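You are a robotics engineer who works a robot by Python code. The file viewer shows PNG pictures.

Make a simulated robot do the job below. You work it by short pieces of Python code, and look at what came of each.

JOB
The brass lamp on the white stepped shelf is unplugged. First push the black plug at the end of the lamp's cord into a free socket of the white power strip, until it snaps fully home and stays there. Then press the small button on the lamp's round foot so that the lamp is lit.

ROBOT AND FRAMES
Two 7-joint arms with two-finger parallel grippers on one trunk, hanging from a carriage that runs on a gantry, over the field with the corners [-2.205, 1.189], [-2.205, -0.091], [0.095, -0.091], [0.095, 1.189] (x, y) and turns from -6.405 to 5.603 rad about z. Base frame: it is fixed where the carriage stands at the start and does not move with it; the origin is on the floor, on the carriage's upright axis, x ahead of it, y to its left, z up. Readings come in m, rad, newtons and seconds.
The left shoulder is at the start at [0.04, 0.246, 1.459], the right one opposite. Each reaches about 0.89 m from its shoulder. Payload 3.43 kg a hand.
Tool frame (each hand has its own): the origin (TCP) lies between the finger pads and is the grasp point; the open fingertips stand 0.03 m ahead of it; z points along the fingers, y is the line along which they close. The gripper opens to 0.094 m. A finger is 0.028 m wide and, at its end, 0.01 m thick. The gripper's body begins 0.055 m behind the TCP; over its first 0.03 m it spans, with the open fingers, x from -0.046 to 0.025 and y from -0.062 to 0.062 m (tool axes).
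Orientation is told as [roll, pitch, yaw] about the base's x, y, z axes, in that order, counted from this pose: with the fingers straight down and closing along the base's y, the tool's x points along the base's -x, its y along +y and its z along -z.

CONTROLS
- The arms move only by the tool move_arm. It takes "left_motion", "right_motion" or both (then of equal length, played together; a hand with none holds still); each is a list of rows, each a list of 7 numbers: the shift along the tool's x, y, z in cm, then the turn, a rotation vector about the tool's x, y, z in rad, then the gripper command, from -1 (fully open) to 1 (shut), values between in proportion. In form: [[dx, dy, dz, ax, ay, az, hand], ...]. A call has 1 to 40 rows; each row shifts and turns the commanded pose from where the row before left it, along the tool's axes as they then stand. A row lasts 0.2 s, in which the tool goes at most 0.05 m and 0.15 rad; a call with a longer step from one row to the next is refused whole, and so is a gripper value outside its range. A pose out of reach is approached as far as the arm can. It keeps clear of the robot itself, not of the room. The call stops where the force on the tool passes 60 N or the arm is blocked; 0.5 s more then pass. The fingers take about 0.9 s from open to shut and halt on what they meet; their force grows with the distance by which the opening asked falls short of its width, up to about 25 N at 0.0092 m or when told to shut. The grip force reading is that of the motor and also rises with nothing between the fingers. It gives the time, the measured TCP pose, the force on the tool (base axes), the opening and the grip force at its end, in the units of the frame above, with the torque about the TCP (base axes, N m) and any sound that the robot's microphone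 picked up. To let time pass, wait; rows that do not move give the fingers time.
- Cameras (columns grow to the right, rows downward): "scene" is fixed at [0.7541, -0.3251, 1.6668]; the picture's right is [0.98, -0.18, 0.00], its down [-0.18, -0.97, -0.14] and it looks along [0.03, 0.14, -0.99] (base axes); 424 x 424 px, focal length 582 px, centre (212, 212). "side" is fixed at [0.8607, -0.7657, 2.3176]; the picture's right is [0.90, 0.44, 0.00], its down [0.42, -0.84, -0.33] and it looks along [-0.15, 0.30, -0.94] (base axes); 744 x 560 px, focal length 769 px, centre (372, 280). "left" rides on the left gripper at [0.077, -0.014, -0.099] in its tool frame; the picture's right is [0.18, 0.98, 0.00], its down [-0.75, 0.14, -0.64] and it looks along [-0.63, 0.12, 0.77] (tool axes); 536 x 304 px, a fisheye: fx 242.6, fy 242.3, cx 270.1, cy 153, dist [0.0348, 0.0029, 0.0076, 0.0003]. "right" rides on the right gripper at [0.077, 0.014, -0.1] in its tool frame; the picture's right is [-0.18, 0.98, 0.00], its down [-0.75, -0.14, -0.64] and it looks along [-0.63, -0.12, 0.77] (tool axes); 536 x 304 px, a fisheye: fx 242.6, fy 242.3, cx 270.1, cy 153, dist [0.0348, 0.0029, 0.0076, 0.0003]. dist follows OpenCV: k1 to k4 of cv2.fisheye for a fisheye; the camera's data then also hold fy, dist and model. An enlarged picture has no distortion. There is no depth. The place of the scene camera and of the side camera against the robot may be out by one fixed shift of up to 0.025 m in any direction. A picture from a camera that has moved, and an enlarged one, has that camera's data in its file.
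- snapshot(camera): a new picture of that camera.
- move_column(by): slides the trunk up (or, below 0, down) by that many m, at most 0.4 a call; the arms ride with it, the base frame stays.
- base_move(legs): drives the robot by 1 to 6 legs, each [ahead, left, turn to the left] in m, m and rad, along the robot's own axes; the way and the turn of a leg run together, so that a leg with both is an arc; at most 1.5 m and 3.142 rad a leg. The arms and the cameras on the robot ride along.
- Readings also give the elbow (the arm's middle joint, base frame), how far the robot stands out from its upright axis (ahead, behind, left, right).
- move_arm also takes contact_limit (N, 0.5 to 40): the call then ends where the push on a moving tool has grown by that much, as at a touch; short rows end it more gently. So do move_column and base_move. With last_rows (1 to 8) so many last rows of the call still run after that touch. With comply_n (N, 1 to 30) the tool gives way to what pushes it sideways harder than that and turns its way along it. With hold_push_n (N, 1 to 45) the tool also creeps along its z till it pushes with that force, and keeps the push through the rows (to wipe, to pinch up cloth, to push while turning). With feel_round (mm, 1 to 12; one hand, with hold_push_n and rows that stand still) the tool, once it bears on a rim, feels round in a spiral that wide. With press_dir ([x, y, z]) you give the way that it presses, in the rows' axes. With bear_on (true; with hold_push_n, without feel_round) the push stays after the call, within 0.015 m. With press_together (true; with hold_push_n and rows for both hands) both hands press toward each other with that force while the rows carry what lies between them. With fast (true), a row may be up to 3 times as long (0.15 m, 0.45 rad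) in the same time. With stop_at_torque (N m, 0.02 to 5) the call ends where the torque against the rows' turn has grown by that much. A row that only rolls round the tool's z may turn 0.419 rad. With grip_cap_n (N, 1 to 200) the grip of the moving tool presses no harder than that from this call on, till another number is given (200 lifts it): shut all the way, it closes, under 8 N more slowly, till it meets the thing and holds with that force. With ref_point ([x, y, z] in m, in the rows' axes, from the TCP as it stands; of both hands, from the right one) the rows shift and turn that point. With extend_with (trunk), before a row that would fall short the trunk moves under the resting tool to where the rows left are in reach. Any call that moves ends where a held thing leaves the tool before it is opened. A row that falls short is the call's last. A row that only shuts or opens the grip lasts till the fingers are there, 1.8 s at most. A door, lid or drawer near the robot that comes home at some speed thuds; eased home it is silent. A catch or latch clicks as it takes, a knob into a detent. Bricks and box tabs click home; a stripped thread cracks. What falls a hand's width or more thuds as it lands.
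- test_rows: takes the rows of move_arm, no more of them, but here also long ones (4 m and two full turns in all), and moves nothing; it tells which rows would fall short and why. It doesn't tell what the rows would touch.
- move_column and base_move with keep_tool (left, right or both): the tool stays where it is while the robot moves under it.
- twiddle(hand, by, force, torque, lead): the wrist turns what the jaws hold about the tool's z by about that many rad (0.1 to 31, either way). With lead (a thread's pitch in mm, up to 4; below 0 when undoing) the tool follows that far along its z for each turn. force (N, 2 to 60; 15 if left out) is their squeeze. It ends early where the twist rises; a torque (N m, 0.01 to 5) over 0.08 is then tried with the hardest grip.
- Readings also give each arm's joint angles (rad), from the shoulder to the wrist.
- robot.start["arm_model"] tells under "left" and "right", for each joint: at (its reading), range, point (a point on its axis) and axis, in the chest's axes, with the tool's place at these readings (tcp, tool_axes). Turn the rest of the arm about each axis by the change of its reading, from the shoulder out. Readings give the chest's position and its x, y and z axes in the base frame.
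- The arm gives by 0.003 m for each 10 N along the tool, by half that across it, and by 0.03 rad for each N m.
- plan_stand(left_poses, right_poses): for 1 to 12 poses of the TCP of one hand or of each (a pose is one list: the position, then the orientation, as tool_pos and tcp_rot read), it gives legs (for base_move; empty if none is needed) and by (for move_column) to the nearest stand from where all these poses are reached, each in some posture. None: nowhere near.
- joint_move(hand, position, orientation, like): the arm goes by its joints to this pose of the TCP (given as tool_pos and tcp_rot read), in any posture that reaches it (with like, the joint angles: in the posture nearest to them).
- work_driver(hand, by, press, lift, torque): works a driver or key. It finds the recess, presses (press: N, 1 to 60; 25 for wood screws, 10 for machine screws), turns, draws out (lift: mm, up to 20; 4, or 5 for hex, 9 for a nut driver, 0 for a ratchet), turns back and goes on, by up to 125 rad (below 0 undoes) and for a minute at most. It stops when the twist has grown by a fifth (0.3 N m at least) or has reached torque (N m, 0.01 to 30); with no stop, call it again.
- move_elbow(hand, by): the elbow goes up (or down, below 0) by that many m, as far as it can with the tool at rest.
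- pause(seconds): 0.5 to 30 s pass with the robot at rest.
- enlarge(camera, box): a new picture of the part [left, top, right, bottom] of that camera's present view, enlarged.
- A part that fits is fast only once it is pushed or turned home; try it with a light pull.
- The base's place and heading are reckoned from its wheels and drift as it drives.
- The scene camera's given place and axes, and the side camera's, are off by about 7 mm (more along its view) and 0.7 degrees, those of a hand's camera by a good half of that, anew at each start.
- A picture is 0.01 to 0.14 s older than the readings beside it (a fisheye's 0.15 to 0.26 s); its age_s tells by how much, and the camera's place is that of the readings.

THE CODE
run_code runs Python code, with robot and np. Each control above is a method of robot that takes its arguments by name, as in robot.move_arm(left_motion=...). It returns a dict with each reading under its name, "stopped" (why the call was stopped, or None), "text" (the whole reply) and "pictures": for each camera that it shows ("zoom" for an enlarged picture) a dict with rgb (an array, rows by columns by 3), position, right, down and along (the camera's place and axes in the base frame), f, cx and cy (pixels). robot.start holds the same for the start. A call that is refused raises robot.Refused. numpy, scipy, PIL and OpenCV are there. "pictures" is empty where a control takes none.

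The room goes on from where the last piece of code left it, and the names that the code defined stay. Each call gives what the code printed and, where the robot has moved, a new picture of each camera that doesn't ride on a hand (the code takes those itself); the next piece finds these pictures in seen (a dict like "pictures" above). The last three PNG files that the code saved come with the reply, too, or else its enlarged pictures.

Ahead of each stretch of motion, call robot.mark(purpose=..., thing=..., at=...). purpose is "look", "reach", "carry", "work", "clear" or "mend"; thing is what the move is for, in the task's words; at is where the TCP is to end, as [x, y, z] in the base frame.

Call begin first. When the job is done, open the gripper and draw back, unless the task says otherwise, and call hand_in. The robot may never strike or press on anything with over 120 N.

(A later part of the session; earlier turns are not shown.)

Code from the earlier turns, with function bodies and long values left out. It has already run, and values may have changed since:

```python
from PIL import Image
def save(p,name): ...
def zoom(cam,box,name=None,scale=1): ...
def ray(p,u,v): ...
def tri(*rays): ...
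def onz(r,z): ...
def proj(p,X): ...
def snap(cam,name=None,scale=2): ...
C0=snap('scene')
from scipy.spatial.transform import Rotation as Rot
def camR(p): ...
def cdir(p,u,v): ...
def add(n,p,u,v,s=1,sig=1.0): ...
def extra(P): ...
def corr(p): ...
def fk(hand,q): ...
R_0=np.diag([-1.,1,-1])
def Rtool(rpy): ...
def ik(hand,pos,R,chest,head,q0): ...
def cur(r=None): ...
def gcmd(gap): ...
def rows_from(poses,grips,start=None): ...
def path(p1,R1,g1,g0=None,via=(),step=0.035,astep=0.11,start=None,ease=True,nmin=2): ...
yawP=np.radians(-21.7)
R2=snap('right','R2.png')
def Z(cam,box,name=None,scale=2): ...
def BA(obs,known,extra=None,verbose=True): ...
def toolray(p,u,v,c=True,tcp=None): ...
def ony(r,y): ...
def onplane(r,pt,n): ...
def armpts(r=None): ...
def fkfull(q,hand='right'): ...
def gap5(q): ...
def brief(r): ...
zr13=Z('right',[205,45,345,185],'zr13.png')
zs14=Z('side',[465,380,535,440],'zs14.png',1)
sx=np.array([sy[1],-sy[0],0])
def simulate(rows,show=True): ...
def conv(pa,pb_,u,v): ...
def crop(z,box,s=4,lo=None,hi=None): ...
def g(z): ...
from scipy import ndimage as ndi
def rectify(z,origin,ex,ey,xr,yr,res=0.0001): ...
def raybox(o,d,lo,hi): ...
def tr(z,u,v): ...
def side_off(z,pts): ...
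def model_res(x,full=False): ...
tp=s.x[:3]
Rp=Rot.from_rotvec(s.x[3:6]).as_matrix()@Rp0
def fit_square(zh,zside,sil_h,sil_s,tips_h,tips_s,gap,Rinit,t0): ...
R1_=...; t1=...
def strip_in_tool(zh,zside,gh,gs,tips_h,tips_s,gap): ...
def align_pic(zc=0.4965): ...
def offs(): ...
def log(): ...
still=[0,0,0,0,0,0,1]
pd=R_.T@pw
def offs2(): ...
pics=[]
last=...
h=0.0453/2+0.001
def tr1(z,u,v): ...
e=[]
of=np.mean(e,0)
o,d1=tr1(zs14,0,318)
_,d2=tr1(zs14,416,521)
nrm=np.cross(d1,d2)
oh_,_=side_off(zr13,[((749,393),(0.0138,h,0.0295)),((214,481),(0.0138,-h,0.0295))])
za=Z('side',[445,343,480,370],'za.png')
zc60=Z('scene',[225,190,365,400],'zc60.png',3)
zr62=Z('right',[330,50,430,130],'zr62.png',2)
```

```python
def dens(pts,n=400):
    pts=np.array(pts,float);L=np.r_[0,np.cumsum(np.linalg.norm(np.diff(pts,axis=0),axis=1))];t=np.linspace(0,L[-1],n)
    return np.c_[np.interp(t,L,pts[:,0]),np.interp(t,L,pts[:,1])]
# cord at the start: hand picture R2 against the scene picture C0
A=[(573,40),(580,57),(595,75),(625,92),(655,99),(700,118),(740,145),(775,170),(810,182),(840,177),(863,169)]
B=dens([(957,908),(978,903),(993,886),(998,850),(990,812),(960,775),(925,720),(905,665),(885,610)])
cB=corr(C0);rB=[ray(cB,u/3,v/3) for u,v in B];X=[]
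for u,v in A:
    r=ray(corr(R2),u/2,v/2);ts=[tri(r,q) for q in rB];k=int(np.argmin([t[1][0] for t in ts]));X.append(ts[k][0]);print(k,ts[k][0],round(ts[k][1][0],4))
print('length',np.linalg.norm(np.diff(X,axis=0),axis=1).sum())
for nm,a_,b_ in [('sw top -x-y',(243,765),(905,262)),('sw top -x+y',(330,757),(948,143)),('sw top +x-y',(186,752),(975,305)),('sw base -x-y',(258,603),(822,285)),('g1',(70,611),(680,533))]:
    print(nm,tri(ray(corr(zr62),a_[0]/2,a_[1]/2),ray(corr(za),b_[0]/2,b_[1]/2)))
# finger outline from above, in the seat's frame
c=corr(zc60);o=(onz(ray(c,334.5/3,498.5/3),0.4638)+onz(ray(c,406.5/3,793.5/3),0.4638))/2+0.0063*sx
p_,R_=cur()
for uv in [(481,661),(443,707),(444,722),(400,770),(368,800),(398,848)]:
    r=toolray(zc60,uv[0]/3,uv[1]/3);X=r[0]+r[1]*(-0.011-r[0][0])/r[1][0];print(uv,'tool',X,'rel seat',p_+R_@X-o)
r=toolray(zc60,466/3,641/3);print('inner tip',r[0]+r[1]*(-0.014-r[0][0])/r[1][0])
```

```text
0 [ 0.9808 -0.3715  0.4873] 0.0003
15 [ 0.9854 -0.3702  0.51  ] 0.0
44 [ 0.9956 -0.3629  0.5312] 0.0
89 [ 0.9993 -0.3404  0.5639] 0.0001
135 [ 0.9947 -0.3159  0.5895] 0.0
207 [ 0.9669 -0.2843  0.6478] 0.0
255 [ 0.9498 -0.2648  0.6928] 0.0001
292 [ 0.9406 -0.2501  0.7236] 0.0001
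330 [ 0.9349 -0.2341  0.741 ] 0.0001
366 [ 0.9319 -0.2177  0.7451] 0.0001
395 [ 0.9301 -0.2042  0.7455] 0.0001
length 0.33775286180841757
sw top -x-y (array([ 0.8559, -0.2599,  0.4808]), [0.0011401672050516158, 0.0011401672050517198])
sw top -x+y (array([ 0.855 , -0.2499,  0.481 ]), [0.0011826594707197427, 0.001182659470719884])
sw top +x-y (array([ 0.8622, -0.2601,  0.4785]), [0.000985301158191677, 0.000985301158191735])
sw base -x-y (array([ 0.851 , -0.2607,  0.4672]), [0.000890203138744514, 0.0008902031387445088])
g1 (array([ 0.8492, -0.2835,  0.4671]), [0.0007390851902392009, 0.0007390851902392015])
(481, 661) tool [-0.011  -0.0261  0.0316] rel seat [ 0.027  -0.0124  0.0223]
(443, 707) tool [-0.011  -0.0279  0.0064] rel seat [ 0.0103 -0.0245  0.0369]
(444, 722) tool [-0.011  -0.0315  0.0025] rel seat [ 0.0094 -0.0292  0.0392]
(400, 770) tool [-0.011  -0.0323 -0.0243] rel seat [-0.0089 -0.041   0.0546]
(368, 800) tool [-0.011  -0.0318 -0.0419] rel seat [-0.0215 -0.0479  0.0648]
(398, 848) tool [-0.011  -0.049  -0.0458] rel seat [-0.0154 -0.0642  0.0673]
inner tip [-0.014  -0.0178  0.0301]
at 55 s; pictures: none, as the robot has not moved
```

```python
tp2=tp+Rp[:,2]*0.0024;pb=tp2.copy()
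BOX={'riser':([0.797,-0.2335,0.0],[1.03,0.2,0.736]),'tall':([0.80,-0.026,0],[1.03,0.25,1.25]),'books':([0.755,-0.16,0.43],[0.8,0.2,0.70]),'desk':([0.41,-1.2,0.71],[0.975,-0.495,0.76]),'leg':([0.62,-0.6,0],[0.74,-0.535,0.72]),
     'strip':([0.828,-0.457,0.436],[0.888,-0.236,0.4657]),'nbr':([0.852,-0.448,0.46],[0.871,-0.4205,0.50]),'nbrcord':([0.857,-0.45,0.50],[0.88,-0.429,0.56]),'switch':([0.850,-0.261,0.46],[0.863,-0.249,0.4805]),'step':([0.785,-0.422,0],[1.03,-0.23,0.4372]),'wall':([1.045,-1,0],[1.2,1,2])}
def sdbox(X,b):
    lo,hi=np.array(b[0]),np.array(b[1]);q=np.abs(X-(lo+hi)/2)-(hi-lo)/2
    return np.linalg.norm(np.maximum(q,0),axis=1)+np.minimum(q.max(1),0)
def boxpts(lo,hi,n=7):
    g_=np.array(np.meshgrid(*[np.linspace(l,h,n) for l,h in zip(lo,hi)])).reshape(3,-1).T;return g_
def cyl(c,ax,r,h):
    e1=np.cross(ax,[0.3,0.5,0.8]);e1/=np.linalg.norm(e1);e2=np.cross(ax,e1);t=np.linspace(0,2*np.pi,24,endpoint=False)
    return np.vstack([c+s*h*ax+r*(np.cos(t)[:,None]*e1+np.sin(t)[:,None]*e2) for s in np.linspace(-1,1,5)])
def clear(p,R,q,gap,skip=()):
    pts,axs,_=fkfull(q);h=gap/2;T=lambda X:X@R.T+p
    parts={'fore':(pts[3]+np.linspace(0,0.9,30)[:,None]*(pts[4]-pts[3]),0.037),'elbow':(pts[3][None],0.075),'j5':(cyl(pts[4],axs[4],0.0395,0.04),0),'j6':(cyl(pts[5],axs[5],0.042,0.045),0),
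      'body':(T(np.vstack([boxpts([-.026,-.054,-.115],[.026,.054,-.057]),boxpts([-.022,-.051,-.06],[.022,.051,-.045]),boxpts([-.047,-.018,-.09],[-.02,.018,-.04])])),0),
      'cam':(T(np.array([[.085,.015,-.109]])),0.018),
      'fing':(T(np.vstack([boxpts([-.014,h,.005],[.014,h+.012,.03]),boxpts([-.014,h,-.046],[.014,h+.017,.005]),boxpts([-.014,-h-.012,.005],[.014,-h,.03]),boxpts([-.014,-h-.017,-.046],[.014,-h,.005])])),0)}
    o=[(float(sdbox(X,b).min()-r),n+'-'+bn) for n,(X,r) in parts.items() for bn,b in BOX.items() if n+'-'+bn not in skip]
    return [(n,round(d*1000)) for d,n in sorted(o)[:4]]
def sim2(rows,start=None,q=None,gap=0.031,every=1):
    p,R=start or cur();q=np.array(last['right_joint angles']) if q is None else q
    for i,r in enumerate(rows):
        p=p+R@np.array(r[:3])/100;R=R@Rot.from_rotvec(r[3:6]).as_matrix()
        q,e,pts=ik('right',p,R,np.array(last['chest position']),0.687,q)
        if i%every==0 or i==len(rows)-1: print(p.round(3),'el',pts[3].round(2),'q',q[1:6].round(2),round(e,3),clear(p,R,q,max(gap,(1-r[6])*0.047)))
    return (p,R),q
# set-down pose: plug at its first place and heading, leaning 11 degrees so that the hand camera clears the strip
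Ru=Rot.from_euler('z',yawP).as_matrix()@Rp.T
Rd=Ru@Rot.from_rotvec([0,np.radians(11),0]).as_matrix();print(Rot.from_matrix(Rd@R_0.T).as_euler('xyz'))
corner=np.array([.009,.013,0]);cw=np.array([0.984,-0.372,0.4372])+Rot.from_euler('z',yawP).apply(corner)
pdn=cw-Rd@(tp2+Rp@corner);print(pdn)
p_,R_=cur()
rowsA=path(pdn+[0,0,0.005],Rd,1,via=[p_+[0.0,0,0.03],pdn+[-0.04,0,0.05]],step=0.017)
st,q=sim2(rowsA);print(robot.test_rows(right_motion=rowsA)['text'])
Rh=Rtool([0,-np.radians(47),yawP+np.radians(10)]);ph=np.array([0.984,-0.372,0.4372+0.0155])-Rh@[0.014,0,0.03]
print('regrip');st,q=sim2(path(ph,Rh,gcmd(0.048),start=st,astep=0.08),st,q)
pbh=Rh.T@(np.array([0.984,-0.372,0.4372])-ph);R3_=Rot.from_euler('z',0.04-yawP).as_matrix()@Rh
p3=np.array([0.859,-0.384,0.4655])-R3_@pbh
print('socket 3');st,q=sim2(path(p3,R3_,1,via=[ph+[0,0,0.07],p3+[0.02,0,0.04]],start=st,step=0.02),st,q)
p1=np.array([0.855,-0.283,0.4655])-R3_@pbh
print('socket 1');st,q=sim2(path(p1,R3_,1,via=[p3+[0,0,0.02],p1+[0,0,0.02]],start=st,step=0.02),st,q)
```

```text
[-0.0245 -0.7603  0.1379]
[ 0.9766 -0.3725  0.4708]
[ 0.847 -0.341  0.504] el [ 0.5  -0.14  0.68] q [ 0.09  1.87  1.47 -0.58 -1.42] 0.0 [('fing-strip', 9), ('body-nbrcord', 28), ('body-nbr', 28), ('fing-step', 38)]
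[ 0.859 -0.345  0.511] el [ 0.5  -0.14  0.68] q [ 0.08  1.8   1.47 -0.52 -1.38] 0.0 [('fing-strip', 16), ('body-nbrcord', 20), ('body-nbr', 26), ('fing-nbr', 37)]
[ 0.874 -0.35   0.514] el [ 0.5  -0.15  0.67] q [ 0.1   1.71  1.44 -0.44 -1.32] 0.0 [('body-nbrcord', 11), ('fing-strip', 18), ('body-nbr', 25), ('fing-nbrcord', 33)]
[ 0.892 -0.355  0.514] el [ 0.5  -0.16  0.67] q [ 0.12  1.61  1.39 -0.35 -1.26] 0.0 [('body-nbrcord', 2), ('fing-strip', 19), ('body-nbr', 26), ('fing-nbrcord', 27)]
[ 0.91  -0.36   0.511] el [ 0.5  -0.18  0.66] q [ 0.15  1.53  1.32 -0.25 -1.19] 0.0 [('body-nbrcord', -5), ('fing-nbrcord', 24), ('body-nbr', 26), ('fing-strip', 29)]
[ 0.928 -0.365  0.506] el [ 0.5  -0.19  0.66] q [ 0.19  1.45  1.24 -0.16 -1.12] 0.0 [('body-nbrcord', -8), ('fing-nbrcord', 26), ('body-nbr', 28), ('fing-strip', 37)]
[ 0.945 -0.369  0.499] el [ 0.51 -0.2   0.67] q [ 0.24  1.39  1.15 -0.08 -1.05] 0.0 [('body-nbrcord', -8), ('fing-step', 31), ('body-nbr', 32), ('cam-strip', 33)]
[ 0.959 -0.371  0.491] el [ 0.51 -0.22  0.67] q [ 0.28  1.34  1.06 -0.01 -0.98] 0.0 [('body-nbrcord', -6), ('fing-step', 23), ('j6-nbrcord', 24), ('cam-strip', 24)]
[ 0.97  -0.372  0.483] el [ 0.52 -0.22  0.68] q [ 0.31  1.31  0.97  0.04 -0.91] 0.0 [('body-nbrcord', 0), ('fing-step', 14), ('j6-nbrcord', 14), ('cam-strip', 18)]
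[ 0.977 -0.372  0.476] el [ 0.53 -0.23  0.68] q [ 0.34  1.28  0.9   0.08 -0.86] 0.0 [('body-nbrcord', 6), ('fing-step', 7), ('j6-nbrcord', 9), ('cam-strip', 12)]
every row is in reach
regrip
[ 0.976 -0.372  0.477] el [ 0.52 -0.22  0.68] q [ 0.32  1.28  0.93  0.11 -0.84] 0.0 [('body-nbrcord', 1), ('fing-step', 8), ('cam-strip', 12), ('j6-nbrcord', 13)]
[ 0.975 -0.371  0.479] el [ 0.52 -0.21  0.68] q [ 0.29  1.27  0.96  0.16 -0.79] 0.0 [('body-nbrcord', 5), ('fing-step', 10), ('cam-strip', 12), ('j6-nbrcord', 20)]
[ 0.974 -0.371  0.481] el [ 0.52 -0.2   0.68] q [ 0.26  1.26  0.98  0.21 -0.74] 0.0 [('cam-strip', 12), ('fing-step', 12), ('body-nbrcord', 12), ('j5-riser', 26)]
[ 0.973 -0.37   0.482] el [ 0.52 -0.2   0.68] q [ 0.24  1.25  1.    0.26 -0.69] 0.0 [('cam-strip', 12), ('fing-step', 14), ('j5-riser', 15), ('body-nbrcord', 19)]
[ 0.972 -0.369  0.483] el [ 0.52 -0.19  0.68] q [ 0.22  1.25  1.01  0.3  -0.65] 0.0 [('j5-riser', 9), ('cam-strip', 12), ('fing-step', 16), ('body-nbrcord', 23)]
socket 3
[ 0.971 -0.37   0.495] el [ 0.51 -0.19  0.68] q [ 0.22  1.24  1.05  0.29 -0.71] 0.0 [('j5-riser', 11), ('body-nbrcord', 20), ('cam-strip', 24), ('fing-step', 28)]
[ 0.965 -0.371  0.511] el [ 0.51 -0.18  0.67] q [ 0.2   1.24  1.13  0.28 -0.79] 0.0 [('body-nbrcord', 15), ('j5-riser', 19), ('cam-strip', 40), ('fore-riser', 41)]
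[ 0.951 -0.373  0.526] el [ 0.5  -0.18  0.67] q [ 0.17  1.24  1.24  0.25 -0.89] 0.0 [('body-nbrcord', 8), ('j5-riser', 31), ('fing-nbrcord', 37), ('body-nbr', 49)]
[ 0.931 -0.376  0.536] el [ 0.49 -0.17  0.66] q [ 0.14  1.27  1.35  0.2  -0.99] 0.0 [('body-nbrcord', 1), ('fing-nbrcord', 23), ('j5-riser', 49), ('body-nbr', 52)]
[ 0.909 -0.379  0.539] el [ 0.48 -0.17  0.65] q [ 0.1   1.33  1.45  0.13 -1.08] 0.0 [('body-nbrcord', -3), ('fing-nbrcord', 16), ('fing-nbr', 42), ('fing-strip', 54)]
[ 0.887 -0.382  0.537] el [ 0.48 -0.16  0.65] q [ 0.07  1.4   1.52  0.05 -1.16] 0.0 [('body-nbrcord', 4), ('fing-nbrcord', 11), ('fing-nbr', 28), ('fing-strip', 42)]
[ 0.868 -0.385  0.531] el [ 0.47 -0.15  0.65] q [ 0.04  1.49  1.56 -0.03 -1.22] 0.0 [('fing-nbrcord', 10), ('body-nbrcord', 12), ('fing-nbr', 13), ('fing-strip', 35)]
[ 0.854 -0.386  0.521] el [ 0.47 -0.14  0.66] q [ 0.03  1.56  1.58 -0.1  -1.25] 0.0 [('fing-nbr', 8), ('fing-nbrcord', 10), ('body-nbrcord', 14), ('fing-strip', 25)]
[ 0.847 -0.387  0.512] el [ 0.47 -0.14  0.66] q [ 0.03  1.61  1.58 -0.15 -1.27] 0.0 [('fing-nbr', 2), ('fing-nbrcord', 11), ('fing-strip', 15), ('body-nbrcord', 17)]
socket 1
[ 0.847 -0.378  0.521] el [ 0.47 -0.14  0.66] q [ 0.01  1.58  1.61 -0.13 -1.28] 0.0 [('fing-nbr', 13), ('body-nbrcord', 19), ('fing-nbrcord', 20), ('fing-strip', 24)]
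[ 0.846 -0.359  0.525] el [ 0.46 -0.13  0.65] q [-0.04  1.54  1.65 -0.1  -1.27] 0.0 [('body-nbrcord', 27), ('fing-strip', 29), ('fing-nbr', 31), ('fing-nbrcord', 39)]
[ 0.845 -0.336  0.527] el [ 0.45 -0.11  0.65] q [-0.08  1.49  1.67 -0.07 -1.25] 0.0 [('fing-strip', 30), ('body-nbrcord', 46), ('fing-switch', 48), ('fing-nbr', 53)]
[ 0.844 -0.314  0.525] el [ 0.44 -0.1   0.65] q [-0.13  1.44  1.69 -0.04 -1.22] 0.0 [('fing-switch', 27), ('fing-strip', 29), ('body-riser', 32), ('fing-riser', 45)]
[ 0.843 -0.295  0.521] el [ 0.43 -0.1   0.65] q [-0.17  1.41  1.7  -0.01 -1.19] 0.0 [('fing-switch', 10), ('body-riser', 13), ('fing-strip', 24), ('fing-riser', 27)]
[ 0.843 -0.286  0.512] el [ 0.42 -0.09  0.65] q [-0.18  1.41  1.69 -0.01 -1.16] 0.0 [('fing-switch', 1), ('body-riser', 4), ('fing-strip', 15), ('fing-riser', 18)]
at 55 s; pictures: scene, side
```

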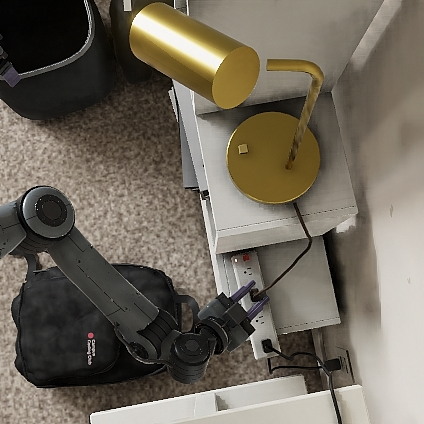

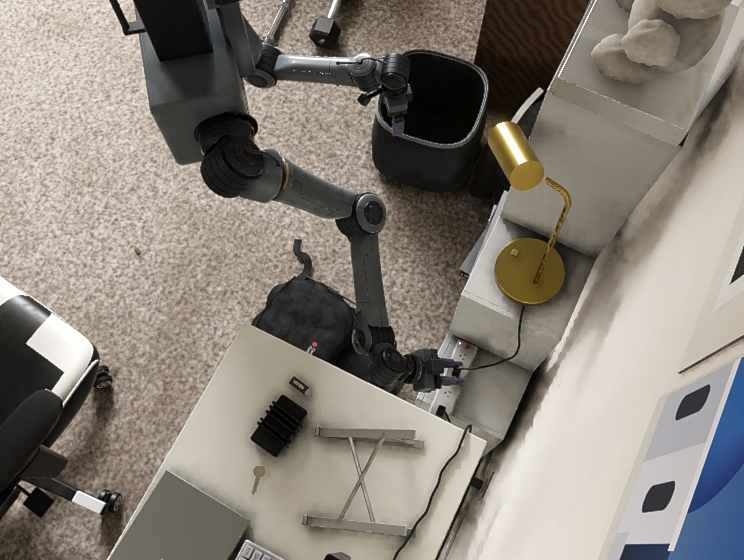

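```python
rowsA=path(pdn+[0,0,0.005],Rd,1,via=[p_+[0.0,0.004,0.035],p_+[0.06,0.02,0.03],pdn+[-0.015,0.03,0.04]],step=0.018)
st,q=sim2(rowsA);t=robot.test_rows(right_motion=rowsA)['text'];print(t)
p,R=cur();qq=np.array(last['right_joint angles']);worst=99
for r in rowsA:
    p=p+R@np.array(r[:3])/100;R=R@Rot.from_rotvec(r[3:6]).as_matrix();qq,e,pts=ik('right',p,R,np.array(last['chest position']),0.687,qq);worst=min(worst,clear(p,R,qq,0.031)[0][1])
if worst>=5 and t.startswith('every'):
    robot.mark(purpose='mend',thing='black plug (set it down on the step to grip it anew)',at=[float(x) for x in pdn])
    last=robot.move_arm(right_motion=rowsA);brief(last)
    dn=cur()[1].T@np.array([0,0,-1.])
    last=robot.move_arm(right_motion=[[*(dn*0.15),0,0,0,1]]*6,contact_limit=2.5);brief(last)
    zr63=Z('right',[180,30,360,200],'zr63.png');zs64=Z('side',[425,365,535,445],'zs64.png')
```

```text
[ 0.846 -0.338  0.505] el [ 0.5  -0.14  0.69] q [ 0.08  1.87  1.49 -0.59 -1.42] 0.0 [('fing-strip', 10), ('body-nbr', 31), ('body-nbrcord', 31), ('fing-step', 39)]
[ 0.857 -0.335  0.515] el [ 0.5  -0.14  0.68] q [ 0.06  1.78  1.5  -0.52 -1.38] 0.0 [('fing-strip', 20), ('body-nbrcord', 30), ('body-nbr', 34), ('fing-switch', 42)]
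[ 0.875 -0.333  0.519] el [ 0.49 -0.14  0.67] q [ 0.06  1.67  1.47 -0.43 -1.31] 0.0 [('fing-strip', 24), ('body-nbrcord', 26), ('body-nbr', 36), ('fing-switch', 44)]
[ 0.895 -0.333  0.519] el [ 0.49 -0.15  0.66] q [ 0.08  1.57  1.42 -0.32 -1.24] 0.0 [('body-nbrcord', 21), ('fing-strip', 25), ('body-nbr', 38), ('fing-nbrcord', 49)]
[ 0.915 -0.336  0.516] el [ 0.49 -0.17  0.66] q [ 0.11  1.47  1.34 -0.22 -1.17] 0.0 [('body-nbrcord', 16), ('fing-strip', 35), ('body-nbr', 37), ('fing-step', 48)]
[ 0.935 -0.341  0.51 ] el [ 0.5  -0.18  0.66] q [ 0.16  1.4   1.25 -0.12 -1.1 ] 0.0 [('body-nbrcord', 10), ('body-nbr', 38), ('fing-step', 42), ('cam-strip', 44)]
[ 0.951 -0.349  0.502] el [ 0.51 -0.2   0.67] q [ 0.22  1.35  1.15 -0.05 -1.02] 0.0 [('body-nbrcord', 6), ('cam-strip', 33), ('fing-step', 33), ('j6-nbrcord', 38)]
[ 0.964 -0.357  0.492] el [ 0.51 -0.21  0.67] q [ 0.27  1.31  1.05  0.01 -0.96] 0.0 [('body-nbrcord', 1), ('fing-step', 24), ('j6-nbrcord', 25), ('cam-strip', 25)]
[ 0.972 -0.366  0.483] el [ 0.52 -0.22  0.68] q [ 0.31  1.29  0.96  0.05 -0.9 ] 0.0 [('body-nbrcord', 2), ('fing-step', 14), ('j6-nbrcord', 15), ('cam-strip', 18)]
[ 0.977 -0.372  0.476] el [ 0.53 -0.23  0.68] q [ 0.34  1.28  0.9   0.07 -0.86] 0.0 [('body-nbrcord', 6), ('fing-step', 7), ('j6-nbrcord', 9), ('cam-strip', 12)]
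every row is in reach
at 55 s; pictures: scene, side
```

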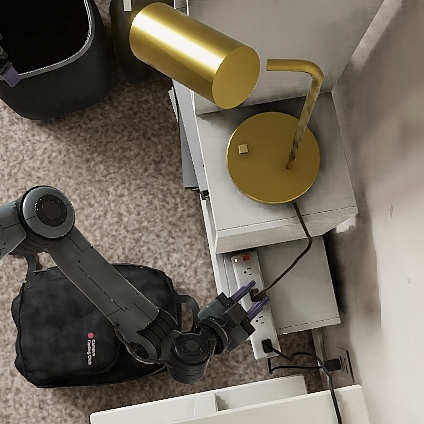

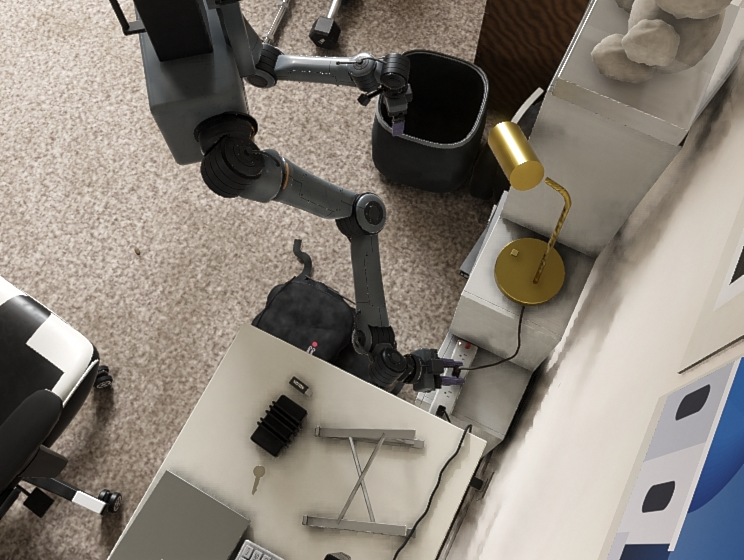

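```python
def worst_of(rows,gap=0.031,skip=()):
    p,R=cur();qq=np.array(last['right_joint angles']);w=(None,99)
    for r in rows:
        p=p+R@np.array(r[:3])/100;R=R@Rot.from_rotvec(r[3:6]).as_matrix();qq,e,pts=ik('right',p,R,np.array(last['chest position']),0.687,qq)
        c=clear(p,R,qq,max(gap,(1-r[6])*0.047),skip)[0]
        if c[1]<w[1]: w=c
    return w
spot=np.array([0.986,-0.369,0.4372]);cw=spot+Rot.from_euler('z',yawP).apply(corner);pdn=cw-Rd@(tp2+Rp@corner)
rowsA=path(pdn+[0,0,0.005],Rd,1,via=[p_+[0.0,0.004,0.035],p_+[0.07,0.025,0.03],pdn+[-0.003,0.034,0.035]],step=0.018)
w=worst_of(rowsA);t=robot.test_rows(right_motion=rowsA)['text'];print(w,t)
if w[1]>=5 and t.startswith('every'):
    robot.mark(purpose='mend',thing='black plug (set it down on the step to grip it anew)',at=[float(x) for x in pdn])
    last=robot.move_arm(right_motion=rowsA);brief(last)
    dn=cur()[1].T@np.array([0,0,-1.])
    last=robot.move_arm(right_motion=[[*(dn*0.15),0,0,0,1]]*6,contact_limit=2.5);brief(last);print(pdn)
    zr63=Z('right',[180,30,360,200],'zr63.png');zs64=Z('side',[425,365,535,445],'zs64.png')
```

```text
('body-nbrcord', 7) every row is in reach
stopped None
t: 57.3
right_tool_pos: [0.9784, -0.3702, 0.4766]
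right_tcp_rot: [-0.032, -0.759, 0.138]
right_contact_force: [-0.1, 0.1, 0.2]
right_wrist_torque: [-0.03, -0.03, 0.02]
right_finger_gap: 0.0306
right_grasp_force: 24.8
right_joint angles: [0.693, 0.346, 1.255, 0.901, 0.058, -0.859, -0.887]
right_elbow: [0.5221, -0.2318, 0.6795]
robot x, y, heading: [0.0872, -0.0844, 0.687]
chest position: [0.0878, -0.0879, 0.9096]
stopped stopped in row 6 (right hand): the force on the tool changed by as much as was asked; the commanded pose now lies on the row's line, as far along as the tool got
t: 58.9
right_tool_pos: [0.9794, -0.37, 0.4714]
right_tcp_rot: [-0.032, -0.759, 0.14]
right_contact_force: [-0.8, 0.6, 1.0]
right_wrist_torque: [-0.01, -0.07, 0.05]
right_finger_gap: 0.0306
right_grasp_force: 25.1
right_joint angles: [0.695, 0.356, 1.257, 0.871, 0.051, -0.84, -0.885]
right_elbow: [0.5245, -0.2368, 0.6809]
robot x, y, heading: [0.0873, -0.0844, 0.687]
chest position: [0.0878, -0.0878, 0.9096]
stopped in row 6 (right hand): the force on the tool changed by as much as was asked; the commanded pose now lies on the row's line, as far along as the tool got
[ 0.9786 -0.3695  0.4708]
at 59 s; pictures: scene, side, zr63.png, zs64.png
```

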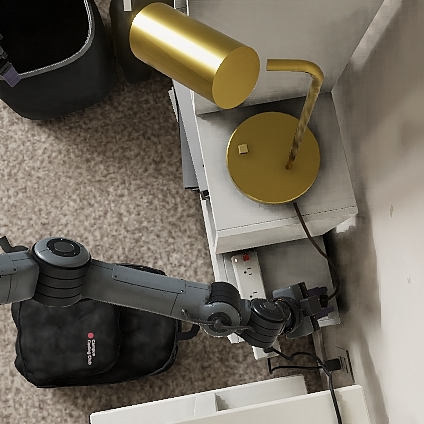

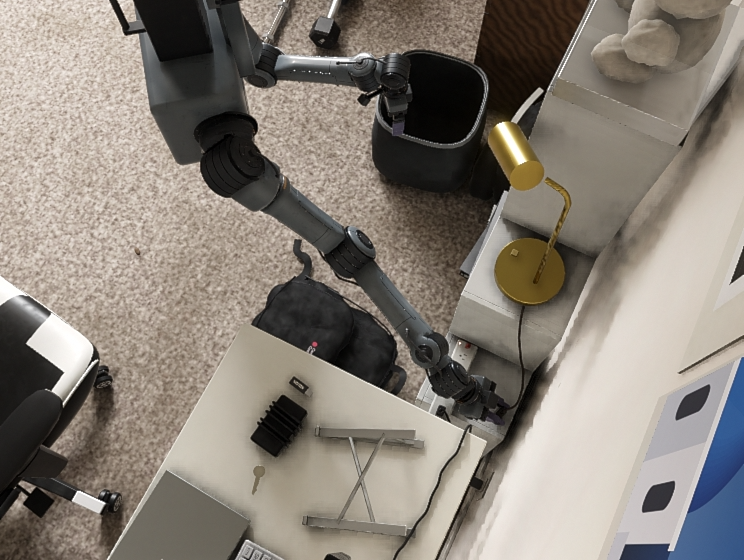

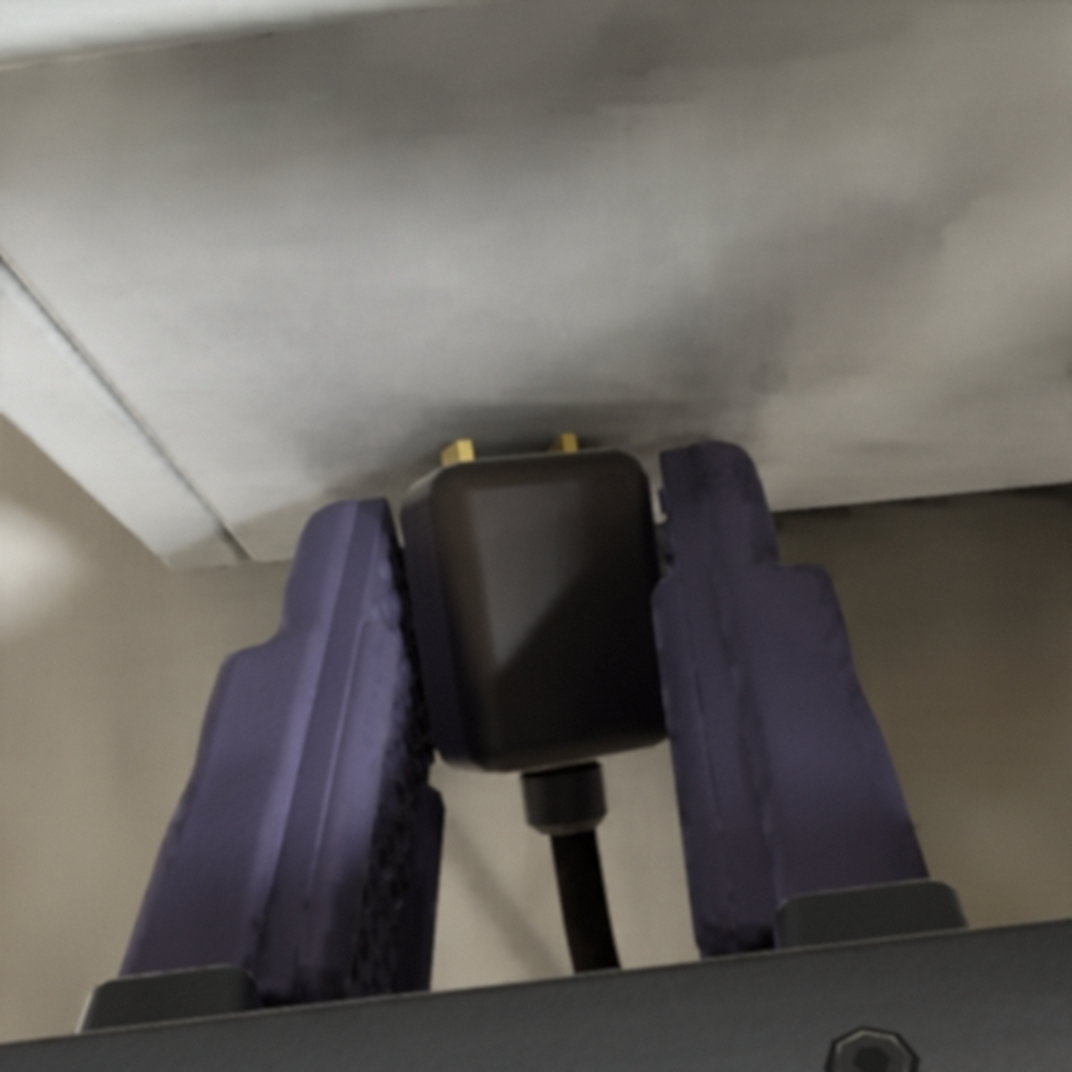

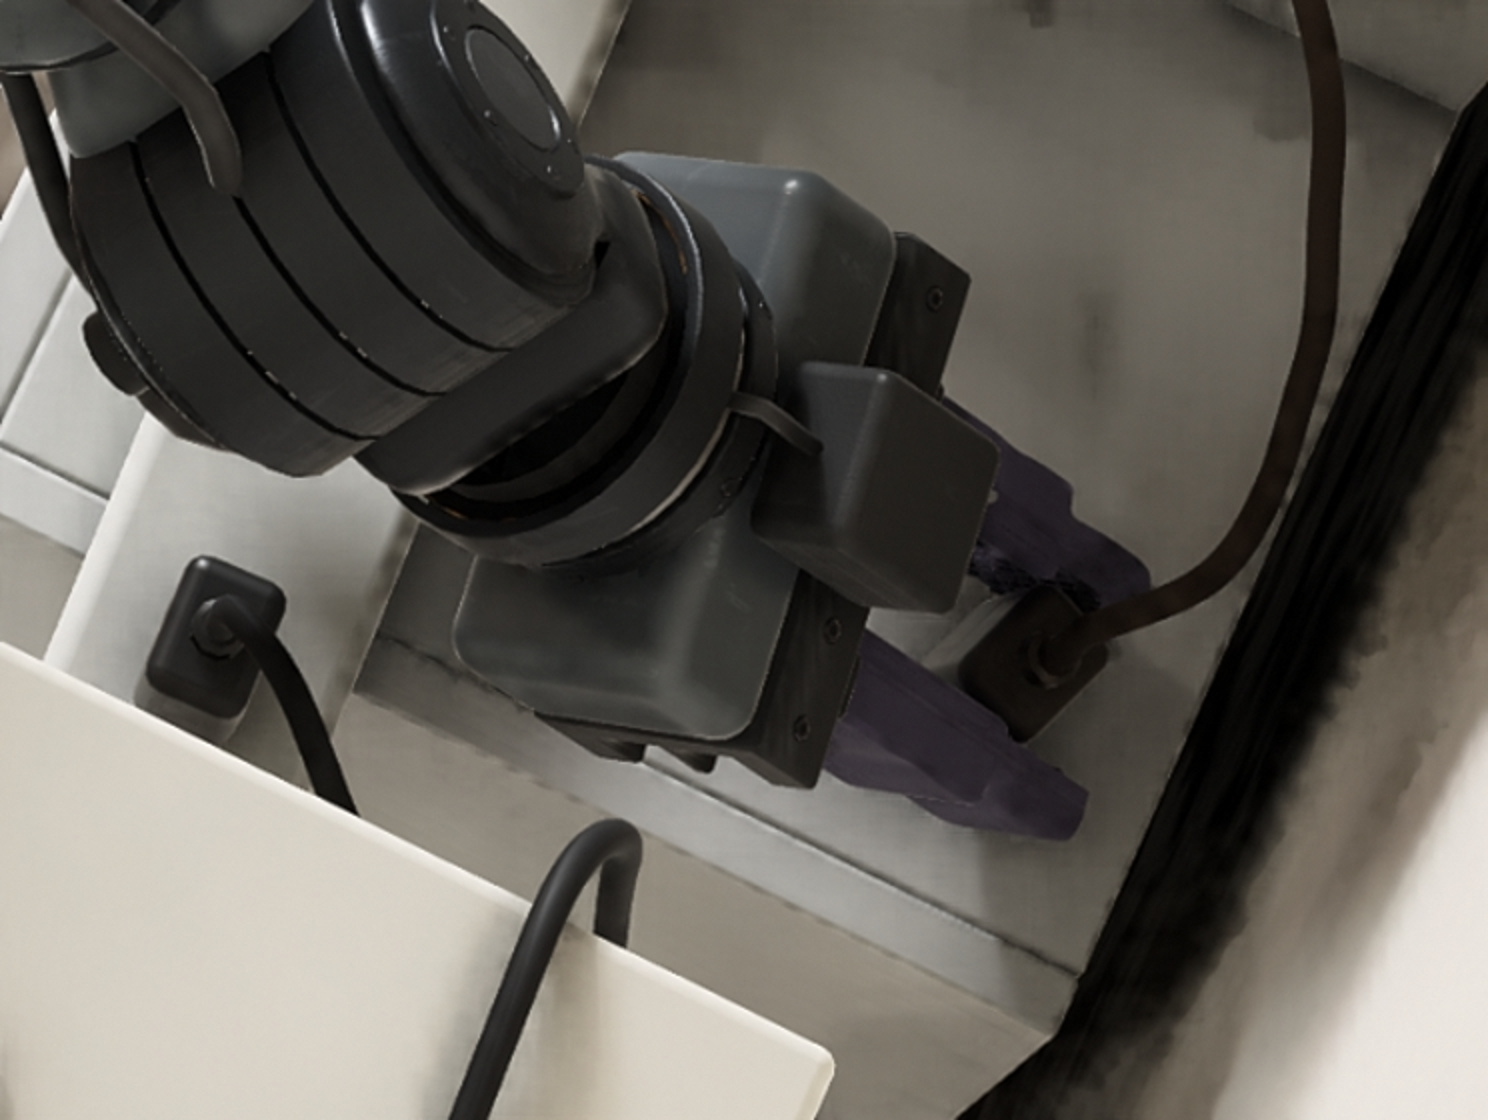

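```python
go=gcmd(0.042)
last=robot.move_arm(right_motion=[[0,0,0,0,0,0,go]]*3);brief(last)
zr65=Z('right',[205,45,345,185],'zr65.png');zs66=Z('side',[475,392,520,432],'zs66.png')
zc67=Z('scene',[295,278,343,326],'zc67.png')
```

```text
stopped None
t: 59.9
right_tool_pos: [0.9809, -0.3705, 0.4698]
right_tcp_rot: [-0.032, -0.759, 0.14]
right_contact_force: [1.1, -1.0, 0.3]
right_mean force: [-0.22, 0.13, -0.11]
right_wrist_torque: [-0.01, 0.03, -0.02]
right_finger_gap: 0.0425
right_grasp_force: 0.2
right_joint angles: [0.696, 0.361, 1.257, 0.862, 0.051, -0.836, -0.885]
right_elbow: [0.5266, -0.2383, 0.6784]
robot x, y, heading: [0.0873, -0.0844, 0.687]
chest position: [0.0878, -0.0878, 0.9096]
at 60 s; pictures: scene, side, zr65.png, zs66.png, zc67.png
```

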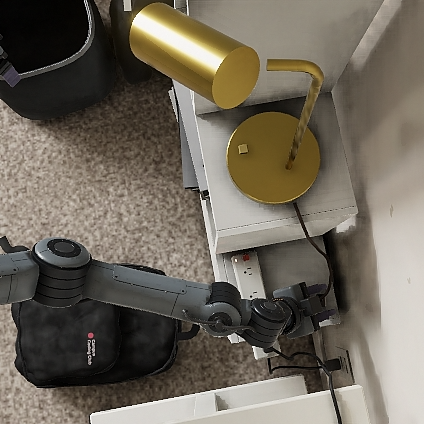

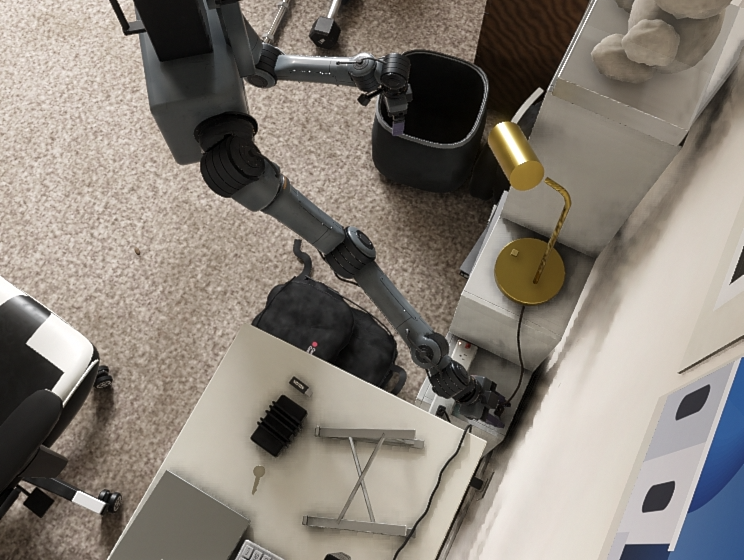

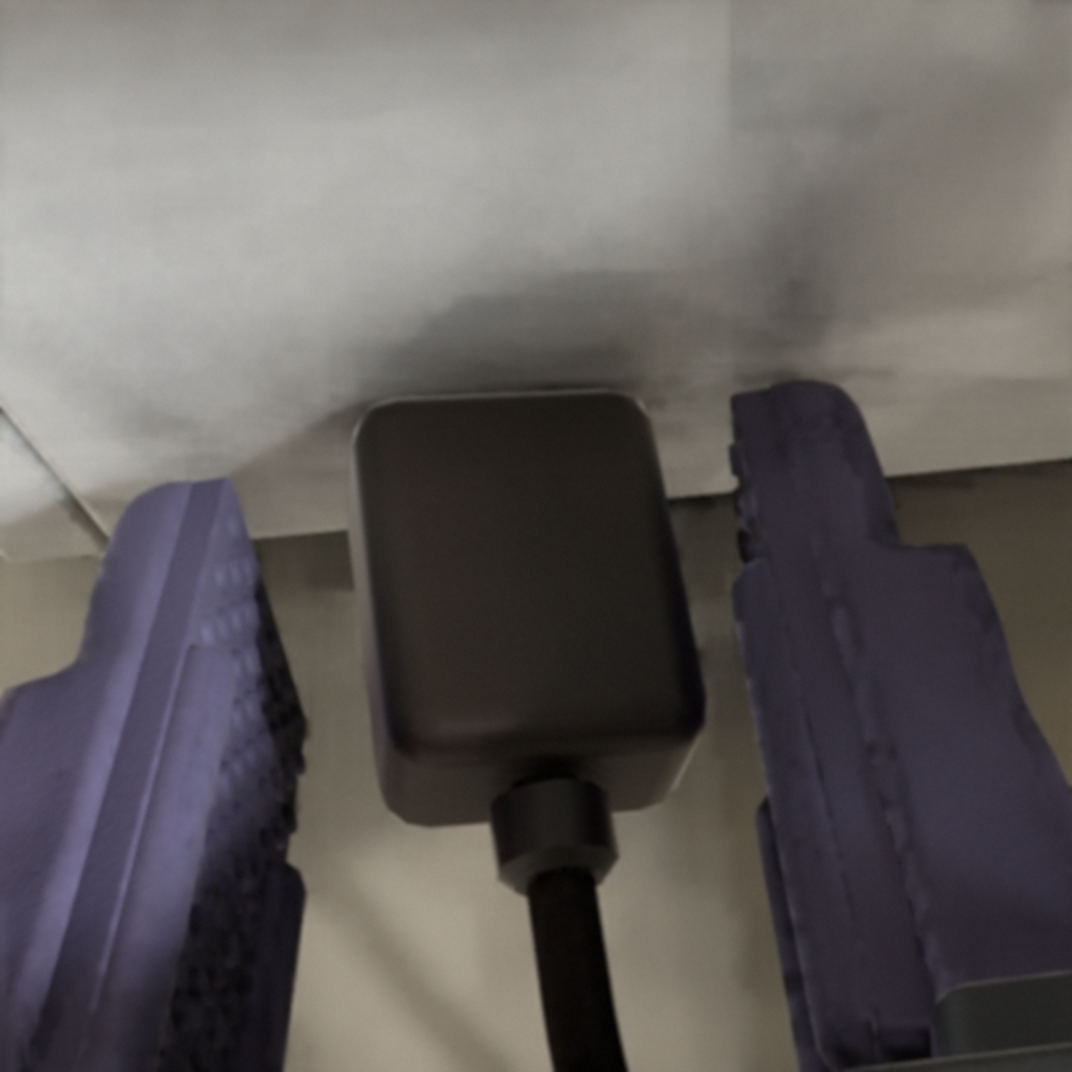

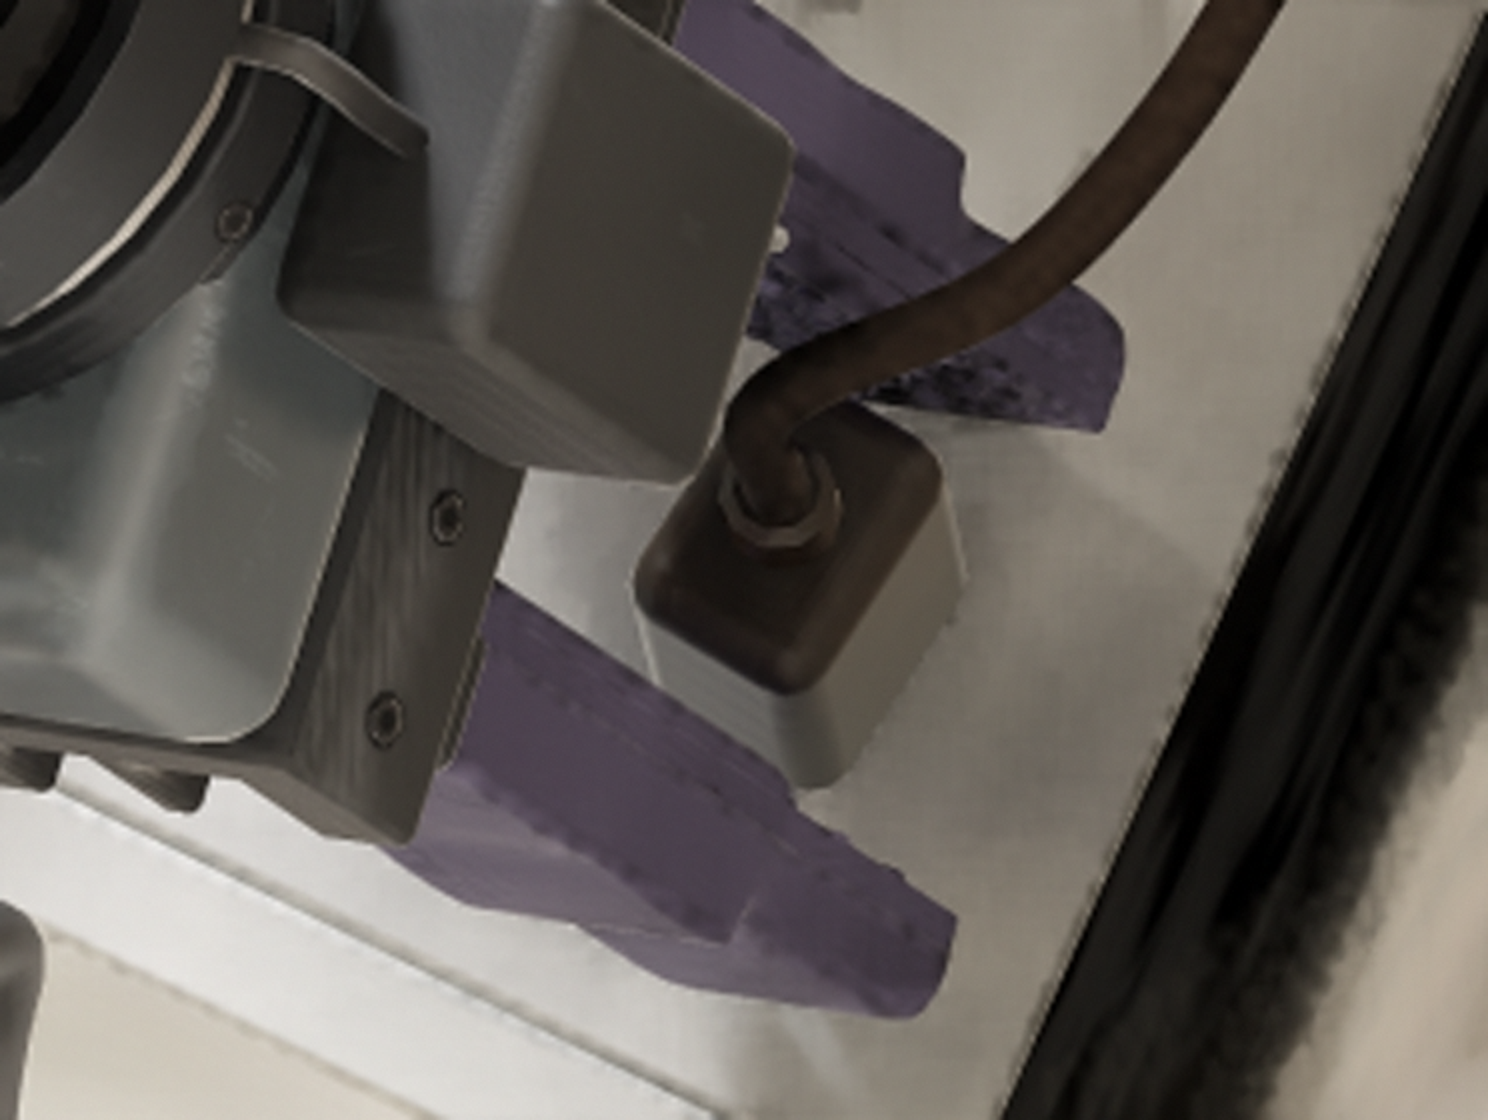

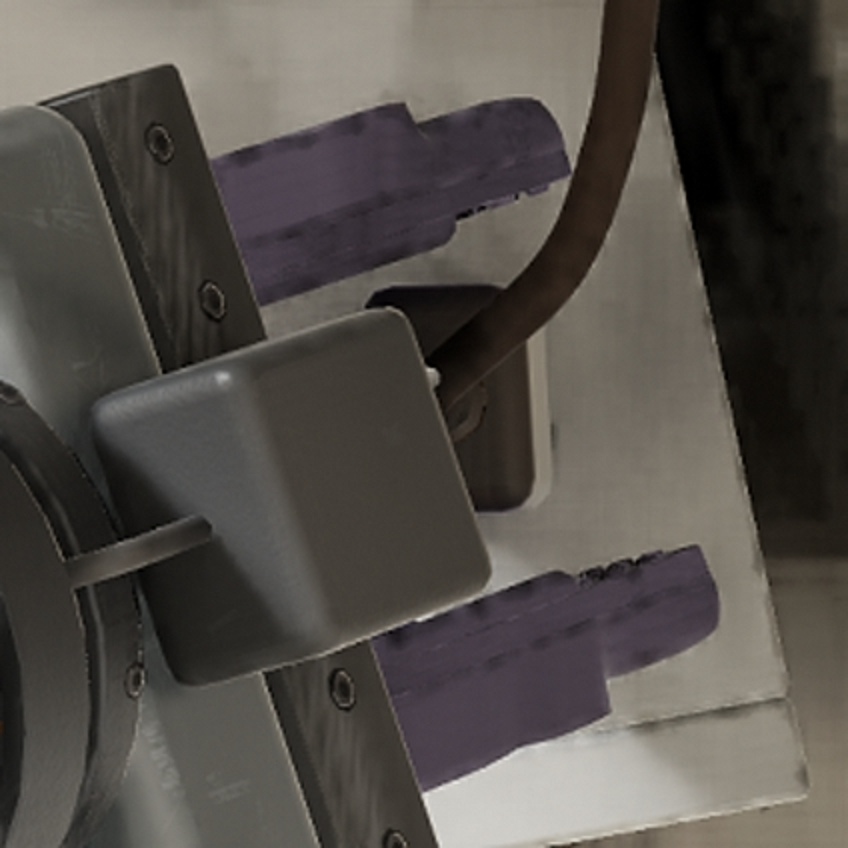

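```python
last=robot.pause(seconds=0.8);brief(last)
zr65=Z('right',[205,45,345,185],'zr65.png');zs66=Z('side',[475,392,520,432],'zs66.png')
zc67=Z('scene',[295,278,343,326],'zc67.png')
```

```text
stopped None
t: 60.6
right_tool_pos: [0.981, -0.3707, 0.4699]
right_tcp_rot: [-0.032, -0.759, 0.14]
right_contact_force: [-0.1, -0.7, -0.1]
right_mean force: [-0.35, 0.12, 0.01]
right_wrist_torque: [0.0, 0.01, -0.03]
right_finger_gap: 0.0425
right_grasp_force: 0.1
right_joint angles: [0.696, 0.361, 1.257, 0.862, 0.051, -0.836, -0.885]
right_elbow: [0.5266, -0.2383, 0.6784]
robot x, y, heading: [0.0873, -0.0844, 0.687]
chest position: [0.0879, -0.0879, 0.9096]
at 61 s; pictures: scene, side, zr65.png, zs66.png, zc67.png
```

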